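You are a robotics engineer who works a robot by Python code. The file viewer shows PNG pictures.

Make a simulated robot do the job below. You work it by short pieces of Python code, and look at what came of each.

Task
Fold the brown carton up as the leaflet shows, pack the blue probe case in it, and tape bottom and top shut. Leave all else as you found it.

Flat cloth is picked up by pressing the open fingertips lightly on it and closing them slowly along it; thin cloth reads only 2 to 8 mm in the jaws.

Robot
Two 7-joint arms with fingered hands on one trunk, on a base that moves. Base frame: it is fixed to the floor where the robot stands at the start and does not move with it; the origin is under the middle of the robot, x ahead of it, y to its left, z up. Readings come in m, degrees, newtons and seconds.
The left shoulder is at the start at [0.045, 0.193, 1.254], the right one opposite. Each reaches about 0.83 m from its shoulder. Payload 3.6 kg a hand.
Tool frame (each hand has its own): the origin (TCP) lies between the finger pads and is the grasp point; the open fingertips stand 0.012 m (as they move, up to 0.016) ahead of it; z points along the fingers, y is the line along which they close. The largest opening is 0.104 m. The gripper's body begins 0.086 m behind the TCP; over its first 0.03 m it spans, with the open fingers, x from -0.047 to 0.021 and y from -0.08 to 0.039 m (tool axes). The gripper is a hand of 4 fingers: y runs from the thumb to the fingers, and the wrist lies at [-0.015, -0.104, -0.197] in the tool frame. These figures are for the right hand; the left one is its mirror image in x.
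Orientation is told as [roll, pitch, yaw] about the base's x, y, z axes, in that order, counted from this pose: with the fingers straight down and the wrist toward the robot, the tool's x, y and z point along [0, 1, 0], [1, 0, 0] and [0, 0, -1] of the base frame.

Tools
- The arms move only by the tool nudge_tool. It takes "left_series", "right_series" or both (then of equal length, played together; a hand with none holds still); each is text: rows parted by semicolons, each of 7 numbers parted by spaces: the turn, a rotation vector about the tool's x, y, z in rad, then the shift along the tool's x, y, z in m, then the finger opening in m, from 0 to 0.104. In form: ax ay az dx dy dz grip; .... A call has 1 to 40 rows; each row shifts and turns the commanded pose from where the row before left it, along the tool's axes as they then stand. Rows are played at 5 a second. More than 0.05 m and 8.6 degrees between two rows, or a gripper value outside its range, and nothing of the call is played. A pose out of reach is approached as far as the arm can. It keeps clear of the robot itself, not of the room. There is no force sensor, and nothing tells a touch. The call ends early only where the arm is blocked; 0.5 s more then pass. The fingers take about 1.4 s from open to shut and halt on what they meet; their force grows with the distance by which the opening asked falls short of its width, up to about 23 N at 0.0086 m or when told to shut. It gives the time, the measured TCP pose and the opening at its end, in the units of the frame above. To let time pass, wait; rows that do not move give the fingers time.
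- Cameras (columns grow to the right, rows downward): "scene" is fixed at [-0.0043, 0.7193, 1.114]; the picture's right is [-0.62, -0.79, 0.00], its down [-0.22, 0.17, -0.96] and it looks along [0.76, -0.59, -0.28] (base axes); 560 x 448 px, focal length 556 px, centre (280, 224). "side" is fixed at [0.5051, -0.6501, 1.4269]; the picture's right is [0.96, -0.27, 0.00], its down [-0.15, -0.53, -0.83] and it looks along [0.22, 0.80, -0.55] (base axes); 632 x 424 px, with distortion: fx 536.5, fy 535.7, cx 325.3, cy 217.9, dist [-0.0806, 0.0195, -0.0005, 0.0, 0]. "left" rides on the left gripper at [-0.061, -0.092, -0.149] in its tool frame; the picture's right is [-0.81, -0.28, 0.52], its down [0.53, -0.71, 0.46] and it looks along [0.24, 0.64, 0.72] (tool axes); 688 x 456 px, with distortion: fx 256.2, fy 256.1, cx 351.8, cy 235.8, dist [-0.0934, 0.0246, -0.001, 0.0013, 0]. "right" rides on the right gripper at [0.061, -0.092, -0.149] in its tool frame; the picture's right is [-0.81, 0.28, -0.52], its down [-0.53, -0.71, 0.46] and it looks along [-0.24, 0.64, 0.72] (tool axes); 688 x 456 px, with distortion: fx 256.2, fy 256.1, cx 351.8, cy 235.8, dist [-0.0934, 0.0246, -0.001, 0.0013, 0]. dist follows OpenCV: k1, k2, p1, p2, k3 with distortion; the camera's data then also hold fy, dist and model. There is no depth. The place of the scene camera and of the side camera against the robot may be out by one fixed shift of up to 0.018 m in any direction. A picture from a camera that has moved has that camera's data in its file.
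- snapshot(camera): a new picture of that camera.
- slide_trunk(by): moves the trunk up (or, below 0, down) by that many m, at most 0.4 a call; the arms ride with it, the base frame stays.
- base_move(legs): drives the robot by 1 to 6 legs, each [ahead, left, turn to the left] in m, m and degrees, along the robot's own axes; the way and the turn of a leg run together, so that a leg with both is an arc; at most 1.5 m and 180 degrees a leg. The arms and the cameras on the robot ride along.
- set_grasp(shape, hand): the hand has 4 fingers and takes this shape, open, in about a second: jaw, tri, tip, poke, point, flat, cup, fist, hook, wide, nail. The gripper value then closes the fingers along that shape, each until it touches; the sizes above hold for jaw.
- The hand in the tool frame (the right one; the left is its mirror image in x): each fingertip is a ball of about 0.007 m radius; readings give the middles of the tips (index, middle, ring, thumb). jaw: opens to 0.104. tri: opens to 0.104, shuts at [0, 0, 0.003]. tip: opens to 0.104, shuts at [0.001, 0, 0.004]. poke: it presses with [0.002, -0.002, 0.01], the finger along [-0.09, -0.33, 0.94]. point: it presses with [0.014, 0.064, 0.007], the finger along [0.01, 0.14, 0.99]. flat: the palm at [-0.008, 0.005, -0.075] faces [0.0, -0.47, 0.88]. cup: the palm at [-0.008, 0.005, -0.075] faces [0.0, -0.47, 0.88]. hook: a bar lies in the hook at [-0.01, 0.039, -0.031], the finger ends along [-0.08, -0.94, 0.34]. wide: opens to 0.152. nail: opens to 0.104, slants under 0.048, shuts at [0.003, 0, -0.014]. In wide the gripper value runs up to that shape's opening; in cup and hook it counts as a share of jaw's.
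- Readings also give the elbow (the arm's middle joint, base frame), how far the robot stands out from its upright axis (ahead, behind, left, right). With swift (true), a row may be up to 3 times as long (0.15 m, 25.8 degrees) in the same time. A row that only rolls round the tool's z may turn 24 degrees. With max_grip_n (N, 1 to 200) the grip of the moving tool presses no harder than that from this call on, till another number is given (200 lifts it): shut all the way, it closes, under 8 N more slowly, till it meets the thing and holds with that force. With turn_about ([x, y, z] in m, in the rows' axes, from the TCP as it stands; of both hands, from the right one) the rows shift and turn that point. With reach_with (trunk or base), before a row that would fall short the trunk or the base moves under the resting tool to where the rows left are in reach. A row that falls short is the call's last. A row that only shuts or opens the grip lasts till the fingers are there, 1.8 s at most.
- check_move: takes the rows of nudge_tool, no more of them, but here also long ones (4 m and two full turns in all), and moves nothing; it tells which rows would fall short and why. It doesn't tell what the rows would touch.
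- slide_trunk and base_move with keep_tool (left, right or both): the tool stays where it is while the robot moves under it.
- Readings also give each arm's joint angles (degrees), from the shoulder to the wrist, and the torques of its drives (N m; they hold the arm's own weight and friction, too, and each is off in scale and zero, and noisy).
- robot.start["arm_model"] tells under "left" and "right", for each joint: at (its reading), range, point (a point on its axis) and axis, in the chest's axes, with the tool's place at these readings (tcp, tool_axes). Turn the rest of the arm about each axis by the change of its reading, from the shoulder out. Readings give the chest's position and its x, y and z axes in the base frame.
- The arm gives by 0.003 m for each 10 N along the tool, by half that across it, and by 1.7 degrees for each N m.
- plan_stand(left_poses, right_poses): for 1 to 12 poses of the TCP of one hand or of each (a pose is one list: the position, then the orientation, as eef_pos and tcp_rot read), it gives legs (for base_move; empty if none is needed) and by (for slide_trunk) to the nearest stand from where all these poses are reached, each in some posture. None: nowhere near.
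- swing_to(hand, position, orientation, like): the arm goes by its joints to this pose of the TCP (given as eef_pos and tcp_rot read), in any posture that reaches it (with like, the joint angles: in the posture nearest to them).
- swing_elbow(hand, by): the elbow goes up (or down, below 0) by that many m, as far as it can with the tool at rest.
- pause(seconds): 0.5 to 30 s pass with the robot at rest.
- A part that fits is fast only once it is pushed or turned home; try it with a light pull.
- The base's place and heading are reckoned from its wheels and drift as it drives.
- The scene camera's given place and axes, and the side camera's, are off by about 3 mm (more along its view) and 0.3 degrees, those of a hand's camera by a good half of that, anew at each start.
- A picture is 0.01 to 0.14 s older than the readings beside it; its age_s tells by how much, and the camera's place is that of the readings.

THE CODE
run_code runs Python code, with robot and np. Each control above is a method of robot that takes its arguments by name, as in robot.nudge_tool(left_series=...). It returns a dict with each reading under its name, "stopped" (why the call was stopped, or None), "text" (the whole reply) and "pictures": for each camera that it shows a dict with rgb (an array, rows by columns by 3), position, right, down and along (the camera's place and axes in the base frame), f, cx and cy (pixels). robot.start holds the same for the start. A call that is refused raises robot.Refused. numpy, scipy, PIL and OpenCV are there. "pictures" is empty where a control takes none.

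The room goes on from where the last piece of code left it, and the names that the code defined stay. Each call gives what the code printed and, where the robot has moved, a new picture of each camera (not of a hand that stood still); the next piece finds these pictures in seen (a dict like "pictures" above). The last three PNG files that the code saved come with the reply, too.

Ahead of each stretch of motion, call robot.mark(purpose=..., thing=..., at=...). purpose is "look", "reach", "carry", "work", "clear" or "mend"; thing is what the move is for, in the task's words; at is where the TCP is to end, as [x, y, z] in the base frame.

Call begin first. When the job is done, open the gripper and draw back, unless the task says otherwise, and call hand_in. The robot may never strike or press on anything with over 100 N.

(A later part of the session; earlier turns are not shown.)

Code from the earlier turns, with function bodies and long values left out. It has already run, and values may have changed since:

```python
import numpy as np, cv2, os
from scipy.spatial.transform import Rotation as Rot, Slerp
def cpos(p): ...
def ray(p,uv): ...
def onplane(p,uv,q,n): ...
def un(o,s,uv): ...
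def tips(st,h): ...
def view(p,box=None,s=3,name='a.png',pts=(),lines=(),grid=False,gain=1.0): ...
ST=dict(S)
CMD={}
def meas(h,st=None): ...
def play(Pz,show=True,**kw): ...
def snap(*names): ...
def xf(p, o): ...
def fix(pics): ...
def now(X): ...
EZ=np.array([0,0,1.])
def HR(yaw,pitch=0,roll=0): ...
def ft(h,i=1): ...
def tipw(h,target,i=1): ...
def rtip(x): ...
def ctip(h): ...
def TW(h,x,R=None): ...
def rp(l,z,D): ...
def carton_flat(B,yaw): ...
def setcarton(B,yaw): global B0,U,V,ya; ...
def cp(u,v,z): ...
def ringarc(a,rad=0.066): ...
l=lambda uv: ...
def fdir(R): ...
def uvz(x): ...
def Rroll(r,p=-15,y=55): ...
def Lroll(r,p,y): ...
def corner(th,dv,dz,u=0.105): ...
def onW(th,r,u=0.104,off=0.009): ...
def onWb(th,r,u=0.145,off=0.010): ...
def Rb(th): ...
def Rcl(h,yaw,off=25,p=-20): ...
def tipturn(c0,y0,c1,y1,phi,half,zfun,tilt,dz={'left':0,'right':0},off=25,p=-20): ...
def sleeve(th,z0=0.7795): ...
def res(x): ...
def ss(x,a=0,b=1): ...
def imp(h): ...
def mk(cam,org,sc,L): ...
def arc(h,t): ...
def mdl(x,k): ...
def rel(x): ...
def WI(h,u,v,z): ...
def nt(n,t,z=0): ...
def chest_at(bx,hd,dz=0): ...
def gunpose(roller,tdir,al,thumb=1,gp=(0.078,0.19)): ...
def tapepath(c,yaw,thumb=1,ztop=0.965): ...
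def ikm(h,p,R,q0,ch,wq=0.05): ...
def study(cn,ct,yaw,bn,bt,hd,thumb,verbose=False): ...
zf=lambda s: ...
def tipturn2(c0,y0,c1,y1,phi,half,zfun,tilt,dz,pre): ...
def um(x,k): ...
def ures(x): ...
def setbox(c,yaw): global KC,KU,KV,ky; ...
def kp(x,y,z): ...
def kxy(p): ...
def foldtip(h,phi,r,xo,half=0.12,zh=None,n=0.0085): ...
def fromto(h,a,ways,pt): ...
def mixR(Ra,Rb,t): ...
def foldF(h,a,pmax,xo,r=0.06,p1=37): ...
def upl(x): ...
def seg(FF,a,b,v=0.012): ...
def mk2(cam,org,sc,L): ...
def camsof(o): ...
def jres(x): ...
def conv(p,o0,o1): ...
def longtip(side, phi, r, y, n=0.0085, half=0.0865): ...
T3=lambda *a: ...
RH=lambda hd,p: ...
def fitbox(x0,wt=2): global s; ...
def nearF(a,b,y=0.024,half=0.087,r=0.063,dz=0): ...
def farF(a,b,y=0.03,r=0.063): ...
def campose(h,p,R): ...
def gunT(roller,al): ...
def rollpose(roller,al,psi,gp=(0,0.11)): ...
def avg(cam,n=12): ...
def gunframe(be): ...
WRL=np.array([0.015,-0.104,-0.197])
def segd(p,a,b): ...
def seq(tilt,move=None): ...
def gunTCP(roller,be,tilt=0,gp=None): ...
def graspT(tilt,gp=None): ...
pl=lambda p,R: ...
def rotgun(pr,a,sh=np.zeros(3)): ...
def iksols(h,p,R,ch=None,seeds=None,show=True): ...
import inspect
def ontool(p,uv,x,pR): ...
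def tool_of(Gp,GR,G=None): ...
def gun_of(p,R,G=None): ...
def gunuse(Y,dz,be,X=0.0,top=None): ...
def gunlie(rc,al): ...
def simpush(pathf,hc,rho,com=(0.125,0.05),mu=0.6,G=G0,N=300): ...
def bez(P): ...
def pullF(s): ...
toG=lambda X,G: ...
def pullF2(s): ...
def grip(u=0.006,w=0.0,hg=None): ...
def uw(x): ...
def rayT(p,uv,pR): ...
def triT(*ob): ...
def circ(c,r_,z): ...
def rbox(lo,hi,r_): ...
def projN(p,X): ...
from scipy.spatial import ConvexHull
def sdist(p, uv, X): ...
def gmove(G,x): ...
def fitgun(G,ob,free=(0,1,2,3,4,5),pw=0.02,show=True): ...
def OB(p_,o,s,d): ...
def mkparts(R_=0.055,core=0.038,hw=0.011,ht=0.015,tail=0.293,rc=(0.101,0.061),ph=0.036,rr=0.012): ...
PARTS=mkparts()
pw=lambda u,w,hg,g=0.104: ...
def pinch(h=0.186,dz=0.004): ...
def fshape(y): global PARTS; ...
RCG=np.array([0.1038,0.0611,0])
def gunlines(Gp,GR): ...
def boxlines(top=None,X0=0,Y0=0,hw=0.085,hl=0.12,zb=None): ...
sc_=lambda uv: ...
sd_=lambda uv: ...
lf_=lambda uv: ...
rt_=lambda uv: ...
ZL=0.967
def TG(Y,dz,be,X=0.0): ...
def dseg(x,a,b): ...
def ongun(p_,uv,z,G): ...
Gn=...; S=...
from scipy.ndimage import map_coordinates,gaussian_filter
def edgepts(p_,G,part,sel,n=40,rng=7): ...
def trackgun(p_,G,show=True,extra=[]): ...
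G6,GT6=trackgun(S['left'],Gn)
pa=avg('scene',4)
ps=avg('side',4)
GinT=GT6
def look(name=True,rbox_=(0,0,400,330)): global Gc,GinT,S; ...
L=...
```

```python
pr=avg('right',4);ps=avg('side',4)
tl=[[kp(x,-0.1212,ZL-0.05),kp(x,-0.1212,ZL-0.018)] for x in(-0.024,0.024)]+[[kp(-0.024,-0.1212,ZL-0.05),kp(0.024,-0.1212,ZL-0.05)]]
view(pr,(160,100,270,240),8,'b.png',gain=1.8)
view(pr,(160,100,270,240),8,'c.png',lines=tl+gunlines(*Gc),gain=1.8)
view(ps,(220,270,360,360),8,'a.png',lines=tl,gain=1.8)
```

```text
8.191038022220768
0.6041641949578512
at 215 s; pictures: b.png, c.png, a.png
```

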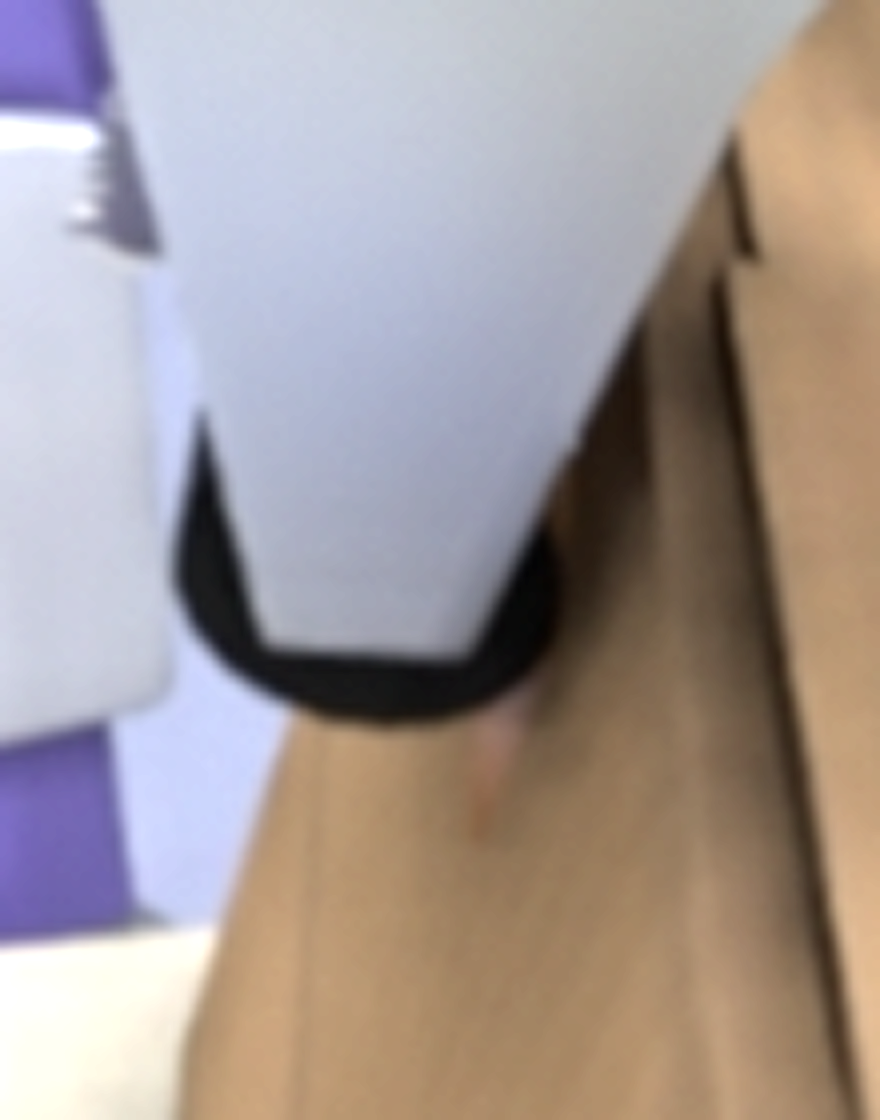

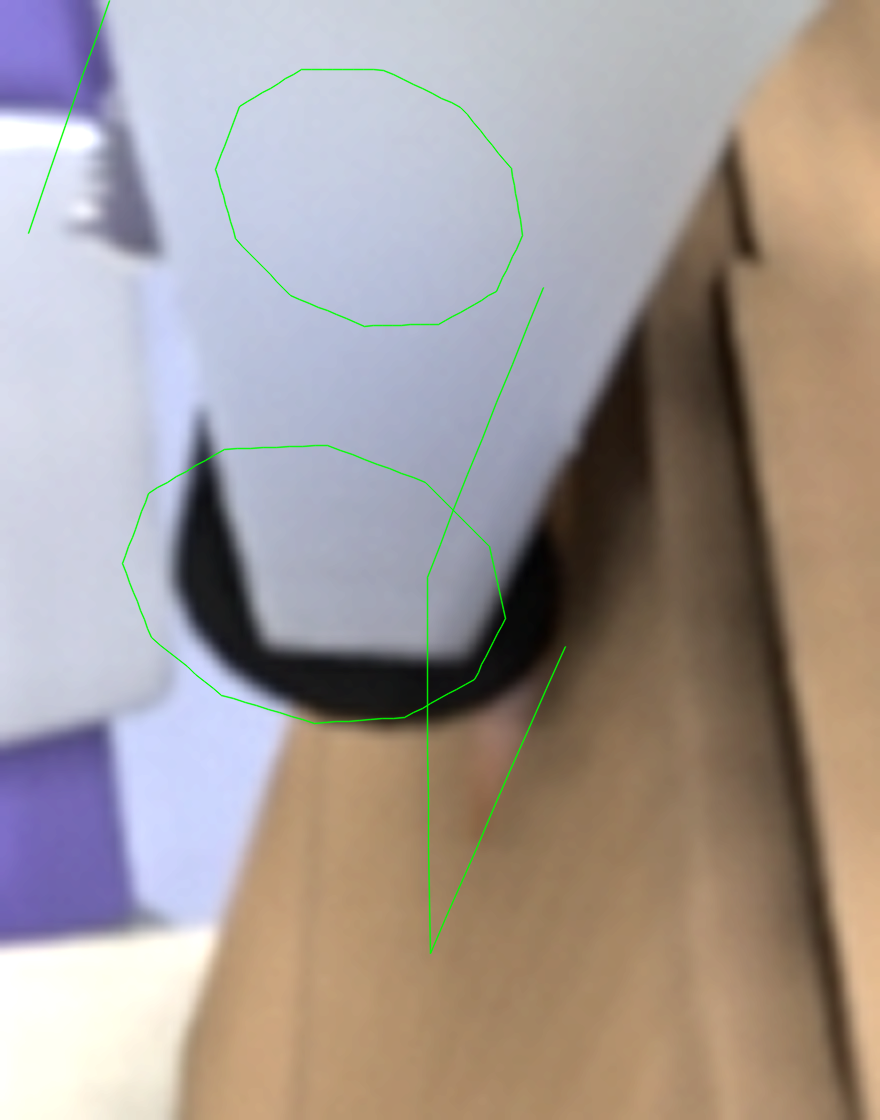

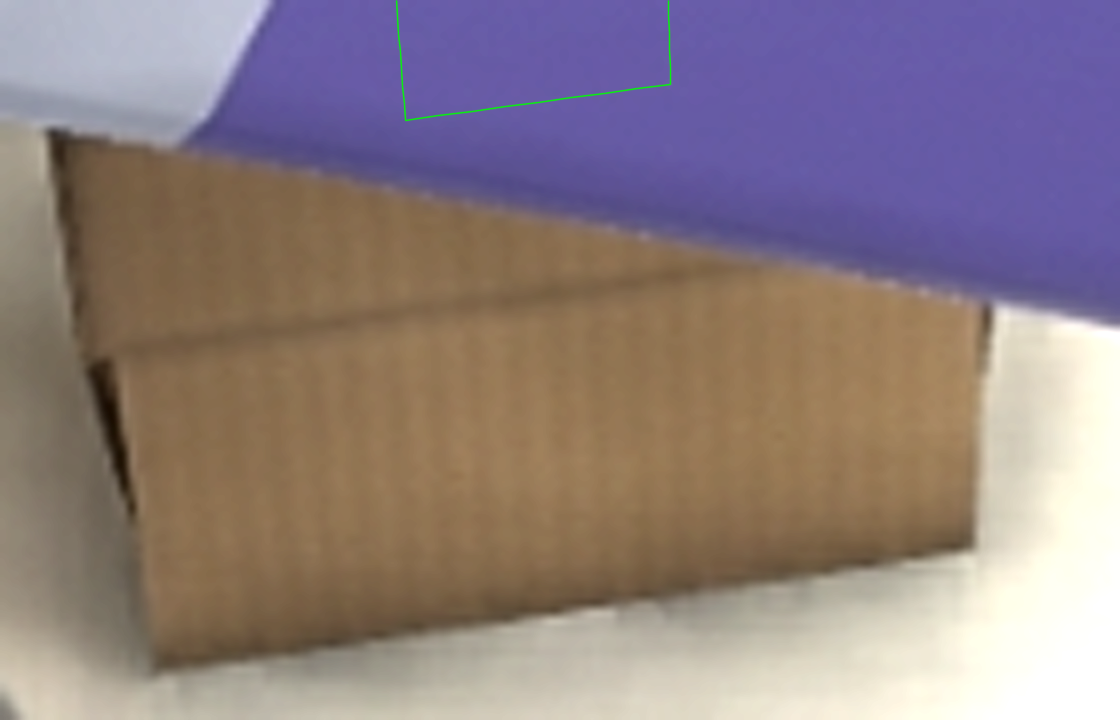

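```python
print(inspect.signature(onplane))
def onY(p_,uv,Y):
    o=cpos(p_);v=ray(p_,uv);return kxy(o+v*(Y-kxy(o)[1])/(v@KV))
for Y in(-0.120,-0.122): print('tape corner',np.round(onY(pr,un((160,100),8,(478,848)),Y),4),'edge',np.round(onY(pr,un((160,100),8,(545,680)),Y),4))
ex=OB(pr,(160,100),8,{'rollerbot':[(172,560),(230,675),(390,727),(520,685),(560,600)]})
Gc,GinT=trackgun(S['left'],Gc,extra=ex)
```

```text
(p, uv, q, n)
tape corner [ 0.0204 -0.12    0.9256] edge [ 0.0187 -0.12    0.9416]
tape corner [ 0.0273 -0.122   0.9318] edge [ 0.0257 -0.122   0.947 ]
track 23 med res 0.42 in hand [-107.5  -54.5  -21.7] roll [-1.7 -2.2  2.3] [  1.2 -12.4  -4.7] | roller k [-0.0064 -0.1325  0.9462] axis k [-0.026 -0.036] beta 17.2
at 215 s; pictures: none, as the robot has not moved
```

```python
CAM=np.array([-0.061,-0.092,-0.149])
pts_=[(-0.130,-0.014,18,-0.005),(-0.129,-0.006,19.5,-0.0045),(-0.1265,0.001,21,-0.004),(-0.121,0.006,23,-0.0035),(-0.113,0.008,25,-0.003),(-0.102,0.0075,27,-0.002),(-0.09,0.007,29,-0.001),(-0.08,0.007,30,0),(-0.076,0.007,30,0)]
L=[TG(*a) for a in pts_]
for a,b,_ in L[::4]: print('cam',np.round(kxy(a+b@CAM),3),'wrist',np.round(kxy(a+b@WRL),3))
robot.mark(purpose='work',thing='tape (over the edge and along the bottom seam)',at=L[-1][0].round(3).tolist())
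r=play({'left':L});look(rbox_=(150,0,450,300))
```

```text
cam [-0.139 -0.088  0.962] wrist [-0.202 -0.061  1.021]
cam [-0.137 -0.07   0.978] wrist [-0.2   -0.036  1.034]
cam [-0.134 -0.033  0.974] wrist [-0.197  0.006  1.026]
t 217.3
left [ 0.6098 -0.0198  1.0969] [102.7 -25.2 -92.5] err mm [-0.4  0.   0.5] deg [0.  0.1 0.2] gap 0.1097 q [33.1, 34.6, -55.7, 124.6, 15.3, 14.0, -58.6]
right [0.685  0.0213 0.9231] [ -0.6 -16.5 146.1] err mm [-3.   2.9  8.8] deg [ 1.9  1.8 -0.2] gap 0.0 q [75.2, 38.2, -65.3, 74.8, -62.1, 78.2, 92.1]
track 49 med res 0.28 in hand [-103.4  -51.5  -18.9] roll [1.7 1.8 6. ] [  1.7 -12.6  -4.1] | roller k [ 0.0013 -0.0767  0.9799] axis k [ 0.01  -0.009] beta 29.4
cmd roller k [ 0.0018 -0.0768  0.9794] tq [6.78, 1.01, 4.67, 6.44, 0.09, 1.15, 0.07] tips [[-0.008, 0.06, 0.0006], [0.0111, 0.0584, 0.0046], [0.0266, 0.0572, 0.0001], [-0.0005, -0.0582, 0.0008]]
at 217 s; pictures: scene, right, left, side, c.png, b.png
```

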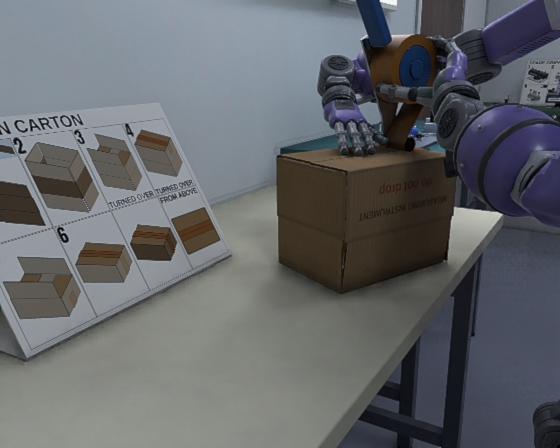

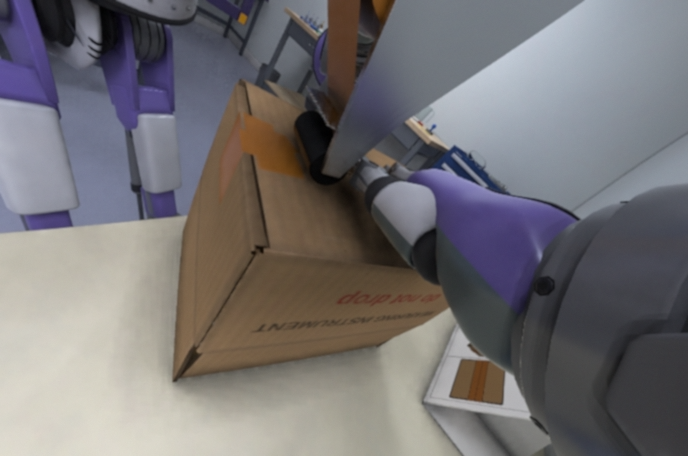

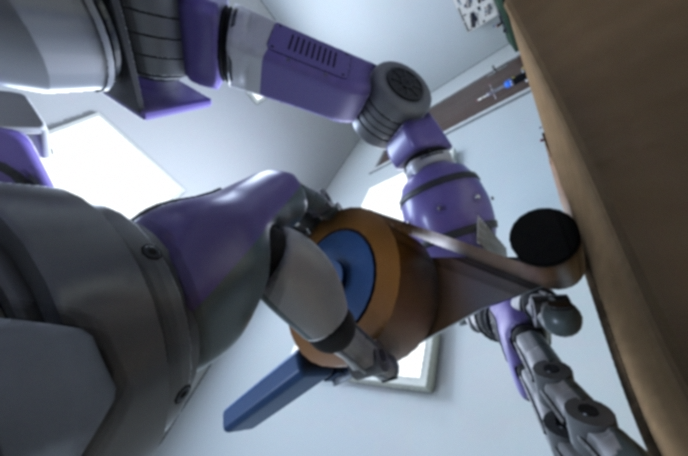

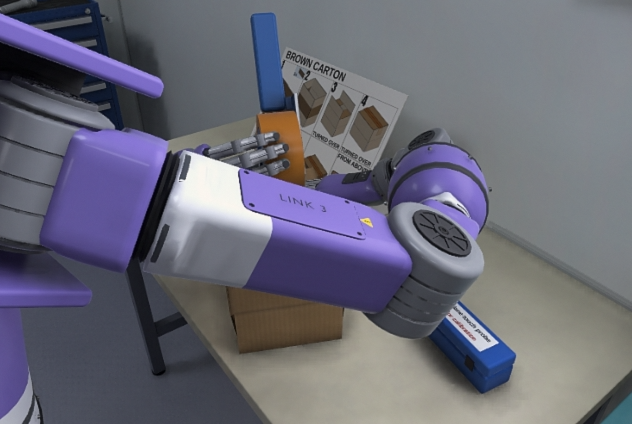

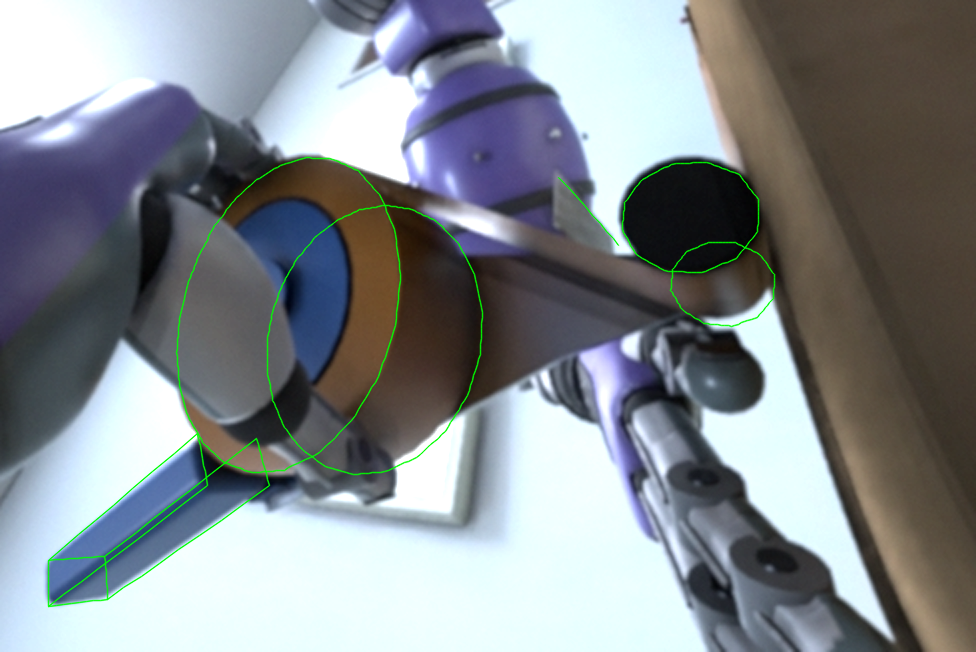

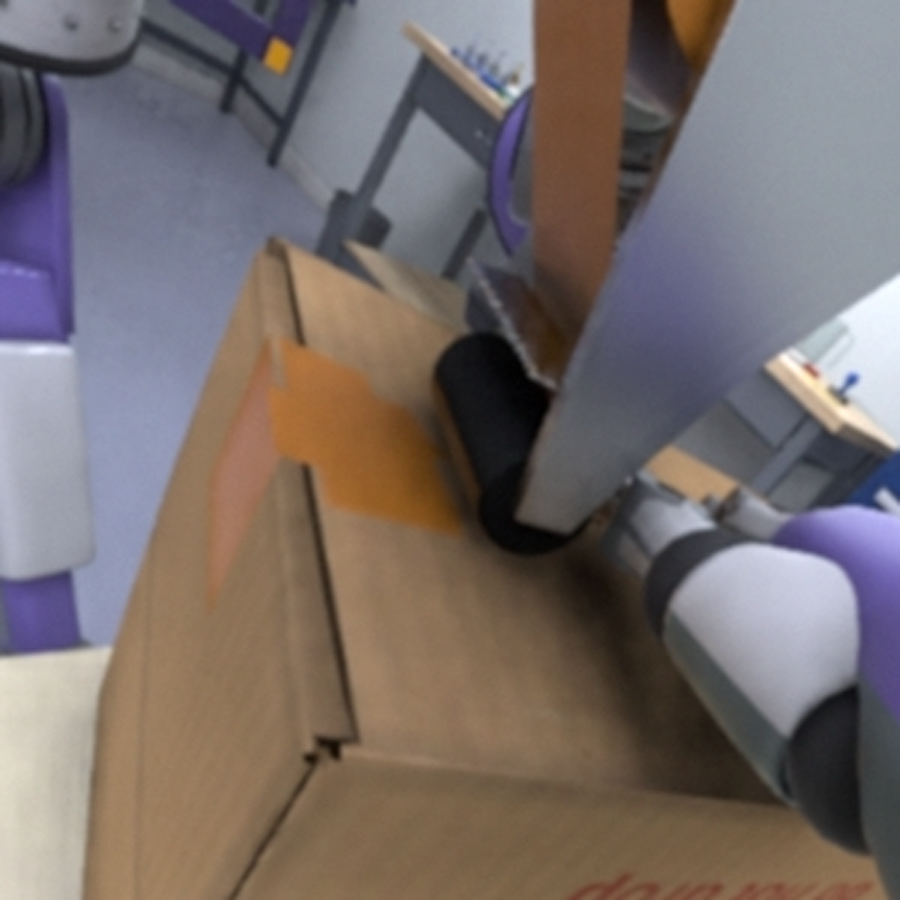

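```python
robot.mark(purpose='work',thing='carton (roller holds the flaps, right hand moves beside the seam)',at=(CMD['right'][0]+0.062*KU+0.015*KV).round(3).tolist())
lA=TG(-0.076,0.0085,30);lB=TG(-0.076,0.006,30)
pr_,Rr,gr=CMD['right']
Rt=[(pr_+KU*x+KV*y+EZ*z,Rr,gr) for x,y,z in[(0,0,0),(0,0,0.003),(0,0.002,0.012),(0.006,0.012,0.02),(0.028,0.016,0.022),(0.05,0.016,0.02),(0.06,0.015,0.013),(0.06,0.015,0.006),(0.06,0.015,0.003)]]
r=play({'left':[lA]+[lB]*8,'right':Rt});look(rbox_=(100,0,450,350))
print(np.round([kxy(x) for x in tips(ST,'right')],4))
```

```text
t 219.6
left [ 0.6073 -0.0175  1.0951] [103.9 -25.9 -93.7] err mm [-0.3  0.3  5.1] deg [-0.2 -0.6 -0.1] gap 0.0998 q [33.2, 35.1, -56.2, 123.4, 15.2, 17.1, -58.1]
right [0.7465 0.0312 0.9233] [ -0.6 -15.4 146.2] err mm [-2.  -0.2  6. ] deg [ 1.3  0.8 -0. ] gap 0.0 q [81.7, 29.0, -65.5, 50.4, -62.4, 88.1, 81.5]
track 43 med res 0.38 in hand [-105.7  -49.4  -15. ] roll [0.4 3.1 7.2] [  1.2 -11.5  -4.6] | roller k [ 0.0051 -0.0786  0.978 ] axis k [-0.001  0.032] beta 30.6
cmd roller k [ 0.0042 -0.0786  0.9727] tq [4.26, 4.2, 2.61, 2.38, 0.19, -0.73, 0.22] tips [[-0.0055, 0.0608, -0.0002], [0.0122, 0.059, 0.0047], [0.0275, 0.0565, 0.0004], [0.0013, -0.0592, 0.0016]]
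[[ 0.0509  0.0124  0.9742]
 [ 0.0537  0.0372  0.9734]
 [ 0.0738  0.0524  0.9748]
 [ 0.0751 -0.0355  0.9834]]
at 220 s; pictures: scene, right, left, side, c.png, b.png
```

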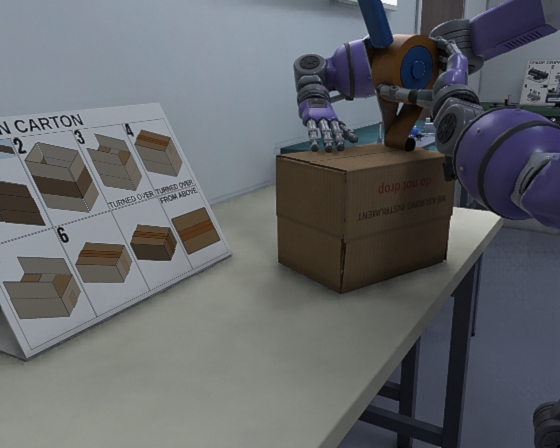

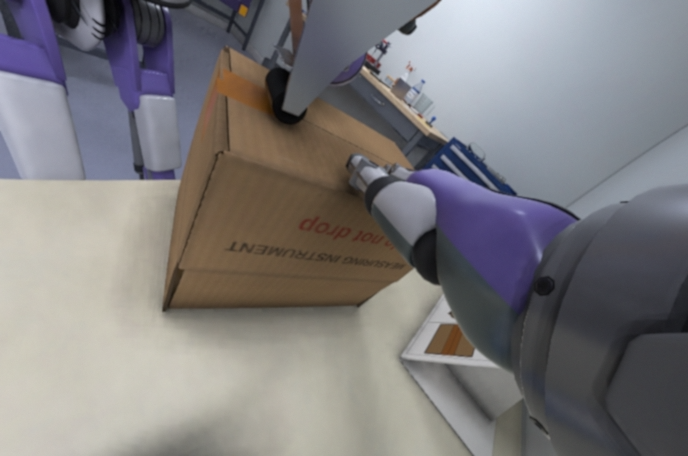

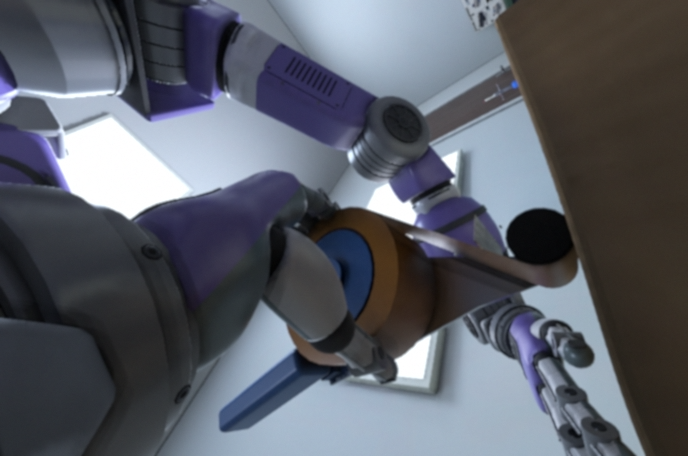

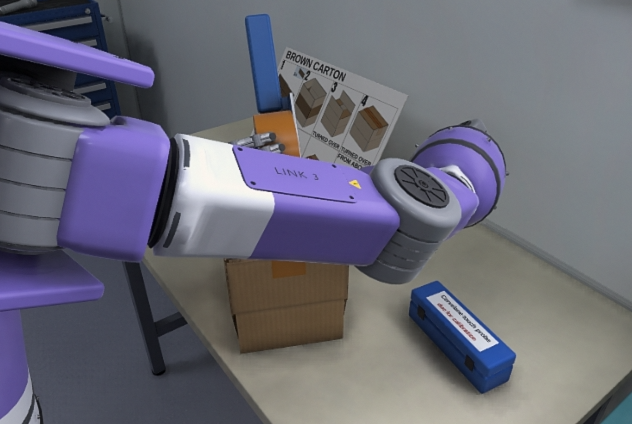

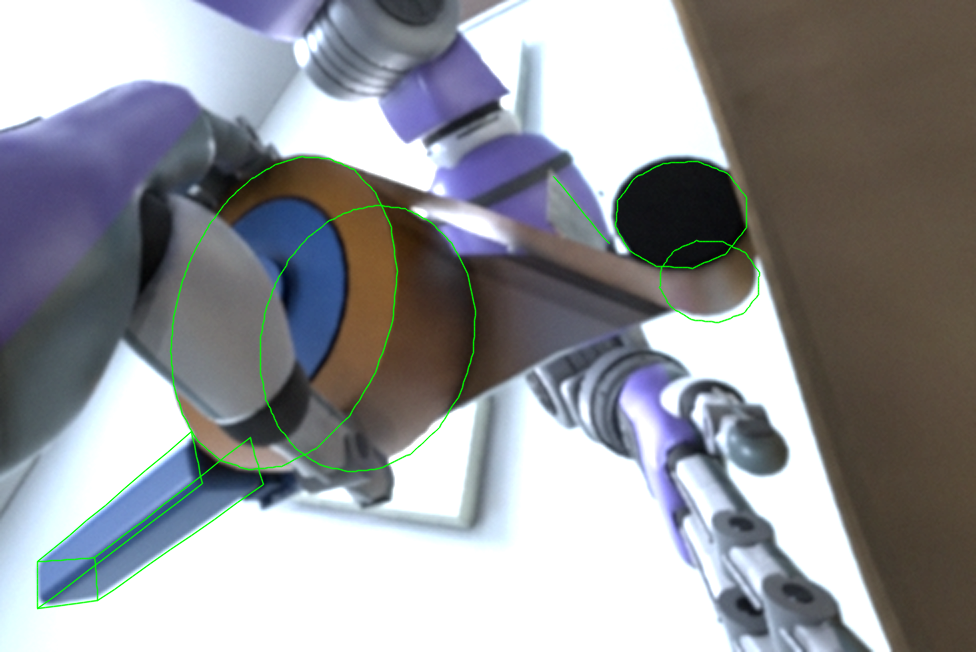

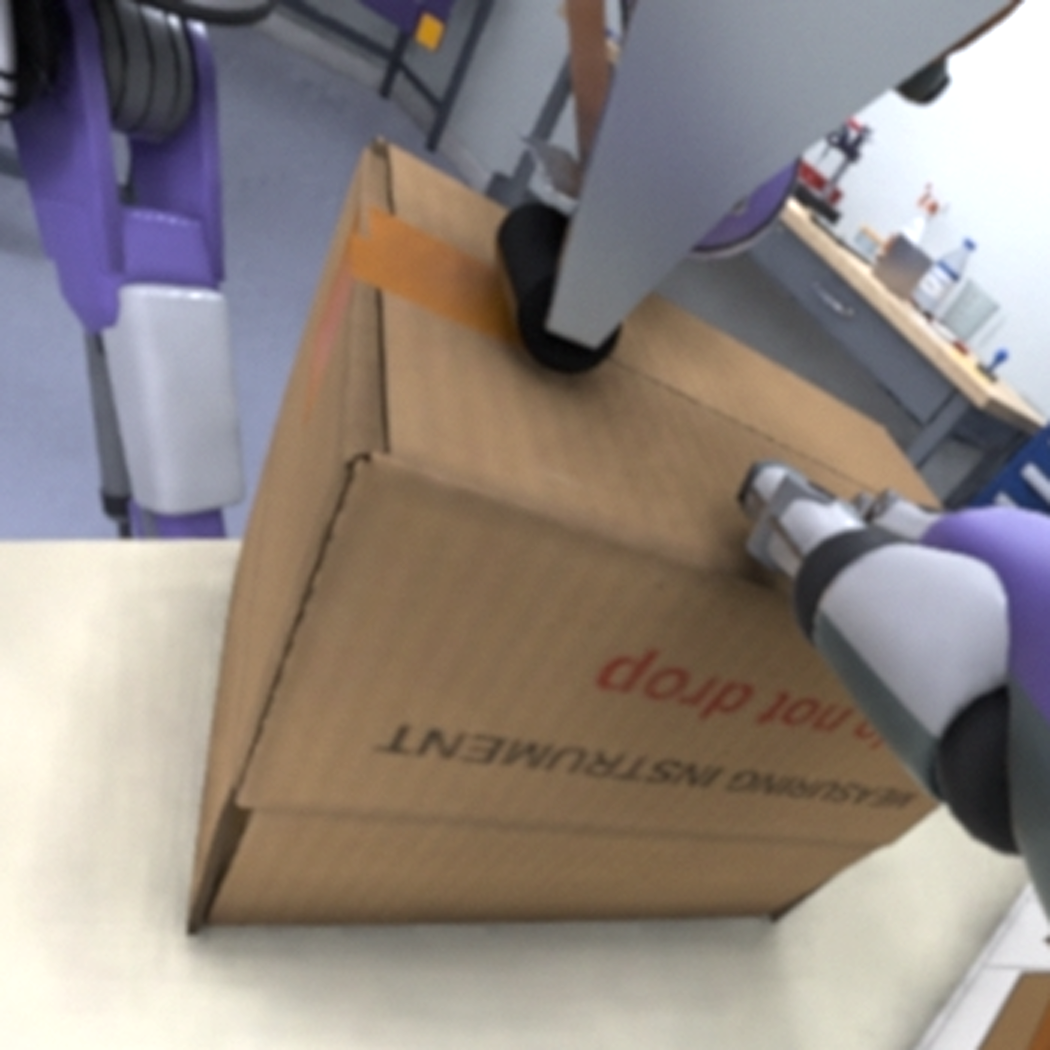

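```python
Ys=[-0.075,-0.066,-0.052,-0.036,-0.02,-0.004,0.012,0.028,0.044,0.06,0.076,0.09,0.098]
L=[TG(Y,0.0078,np.interp(Y,[-0.078,0.1],[30.5,48]),np.interp(Y,[-0.078,0.0],[0.003,0.0])) for Y in Ys]
for a,b,_ in L[::6]: print('cam',np.round(kxy(a+b@CAM),3),'wrist',np.round(kxy(a+b@WRL),3))
robot.mark(purpose='work',thing='tape (along the bottom seam)',at=L[-1][0].round(3).tolist())
r=play({'left':L});look(rbox_=(150,0,500,300))
view(S['side'],(190,100,400,370),4,'a.png',gain=1.4)
```

```text
cam [-0.137 -0.028  0.971] wrist [-0.199  0.013  1.023]
cam [-0.14   0.058  0.964] wrist [-0.202  0.106  1.01 ]
cam [-0.14   0.142  0.957] wrist [-0.202  0.196  0.996]
t 222.7
left [0.6116 0.1911 1.0893] [102.6 -43.9 -93.6] err mm [-1.4 -2.5  3. ] deg [-0.8 -0.3 -0.4] gap 0.0999 q [43.0, 50.4, -51.3, 101.8, 27.7, 46.4, -30.1]
right [0.7455 0.0327 0.9242] [ -0.7 -15.8 146.3] err mm [-3.   1.3  6.9] deg [1.6 1.1 0. ] gap 0.0959 q [81.6, 29.2, -65.3, 50.7, -62.0, 88.1, 81.6]
track 36 med res 0.33 in hand [-105.1  -48.4  -18.3] roll [1.3 1.5 8.1] [  1.4 -13.6  -5.9] | roller k [-0.0044  0.0932  0.9789] axis k [-0.034 -0.022] beta 49.9
cmd roller k [-0.0034  0.0973  0.9754] tq [7.5, 6.27, 5.81, 2.53, -0.08, -0.04, -0.24] tips [[-0.0055, 0.0608, -0.0002], [0.0106, 0.0593, 0.005], [0.0279, 0.0563, 0.0015], [-0.0014, -0.0591, 0.0006]]
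at 223 s; pictures: scene, right, left, side, c.png, b.png, a.png
```

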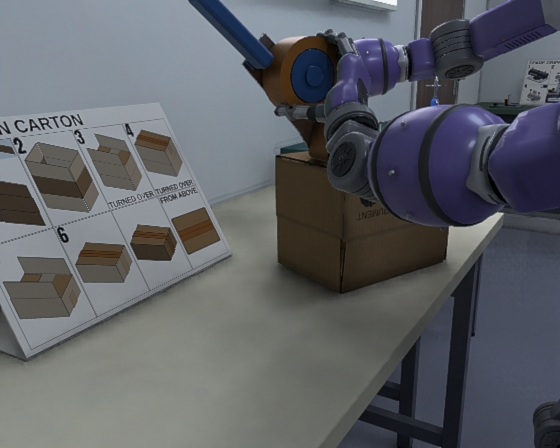

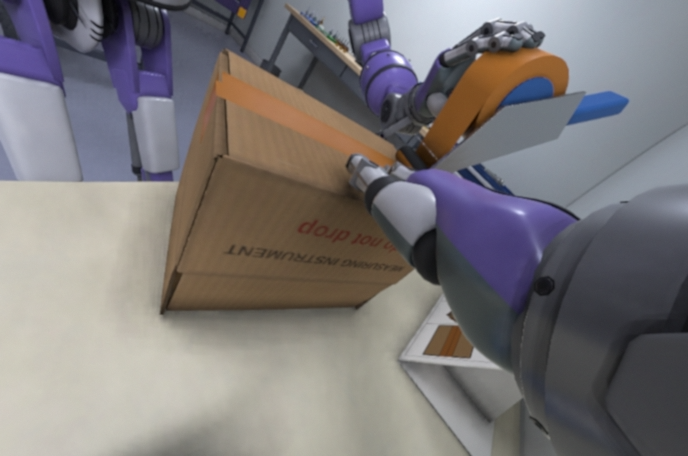

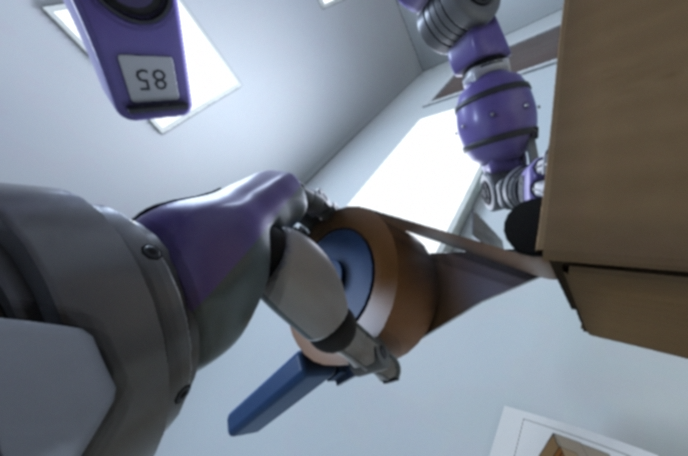

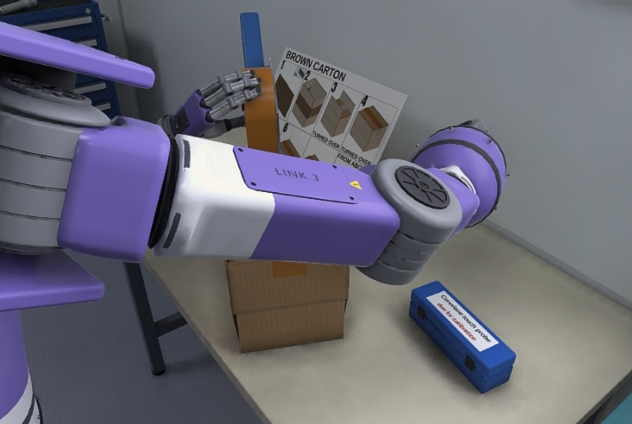

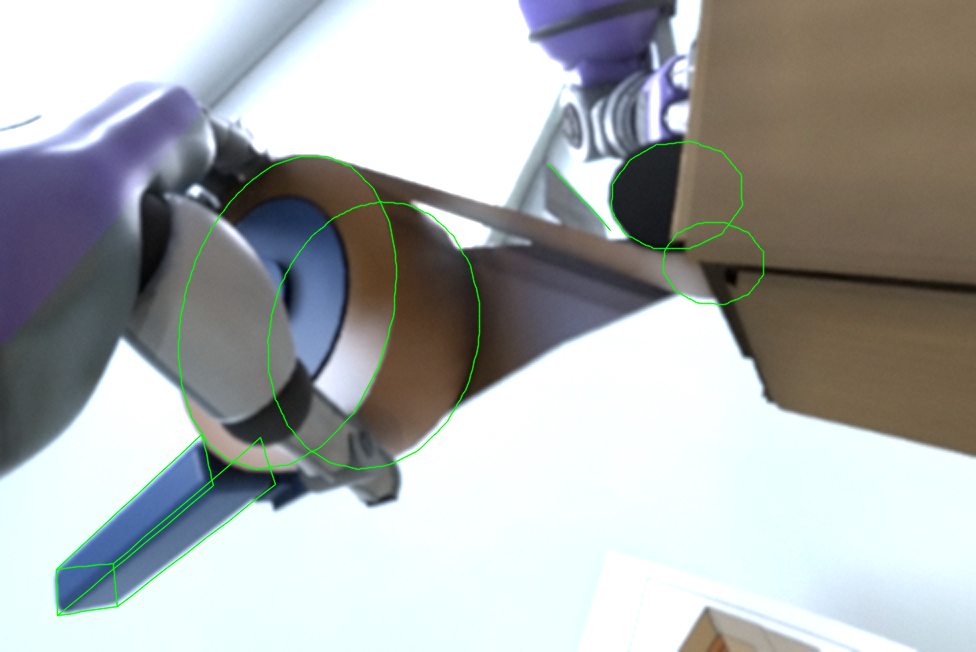

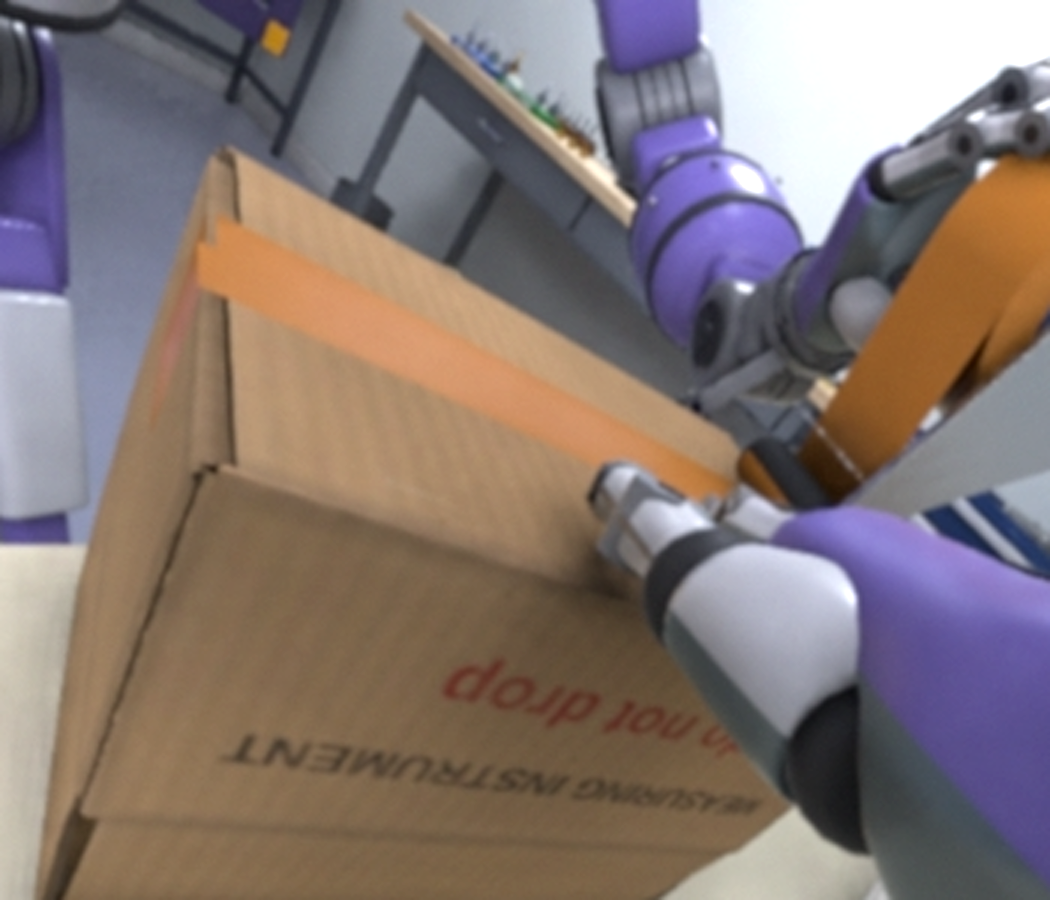

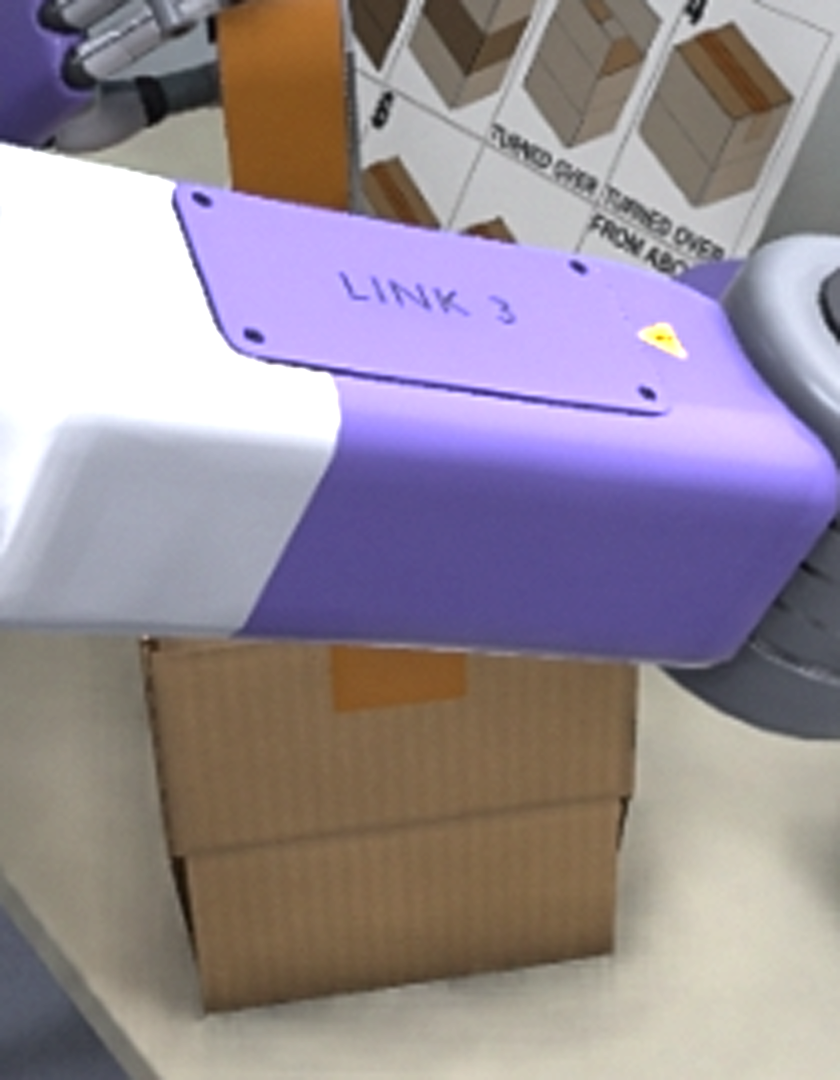

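```python
pts_=[(0.103,0.008,50.5,-0.003),(0.113,0.008,51.5,-0.002),(0.122,0.006,52.5,-0.001),(0.128,0.001,53.5,-0.001),(0.1295,-0.007,54,-0.001),(0.1285,-0.018,54,-0.001),(0.128,-0.031,54,-0.001),(0.128,-0.044,54,-0.001),(0.128,-0.055,54,-0.001),(0.128,-0.06,54,-0.001)]
L=[TG(*a) for a in pts_]
for a,b,_ in L[::3]: print('cam',np.round(kxy(a+b@CAM),3),'wrist',np.round(kxy(a+b@WRL),3))
robot.mark(purpose='work',thing='tape (over the edge and down the end wall)',at=L[-1][0].round(3).tolist())
r=play({'left':L});look(rbox_=(150,0,650,350))
view(S['scene'],(200,60,420,300),4,'a.png',gain=1.6)
```

```text
cam [-0.14   0.144  0.952] wrist [-0.204  0.197  0.988]
cam [-0.138  0.167  0.943] wrist [-0.202  0.222  0.976]
cam [-0.138  0.167  0.91 ] wrist [-0.202  0.222  0.943]
cam [-0.138  0.167  0.881] wrist [-0.202  0.222  0.914]
t 225.2
left [0.6121 0.2328 1.0127] [104.2 -48.8 -93.1] err mm [-0.6 -0.7 -1.5] deg [-0.8  0.2 -0.3] gap 0.0855 q [42.7, 43.5, -54.5, 81.5, 26.3, 62.0, -26.5]
right [0.7455 0.0331 0.9243] [ -0.7 -15.9 146.3] err mm [-3.   1.7  7. ] deg [1.6 1.2 0. ] gap 0.0 q [81.7, 29.2, -65.2, 50.8, -61.9, 88.2, 81.7]
numpy/_core/fromnumeric.py:3860: RuntimeWarning: Mean of empty slice.
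  return _methods._mean(a, axis=axis, dtype=dtype,
numpy/_core/_methods.py:144: RuntimeWarning: invalid value encountered in scalar divide
  ret = ret.dtype.type(ret / rcount)
track 0 med res nan in hand [-105.1  -48.4  -18.3] roll [1.3 1.5 8.1] [  1.4 -13.6  -5.9] | roller k [-0.0022  0.1257  0.9062] axis k [-0.006 -0.003] beta 54.8
cmd roller k [-0.001  0.128  0.907] tq [12.62, 5.88, 7.79, 5.14, 0.45, 1.67, -0.13] tips [[-0.0047, 0.0429, 0.0056], [0.0126, 0.0441, 0.0034], [0.0271, 0.0515, 0.0017], [-0.0028, -0.0432, 0.0045]]
at 225 s; pictures: scene, right, left, side, c.png, b.png, a.png
```

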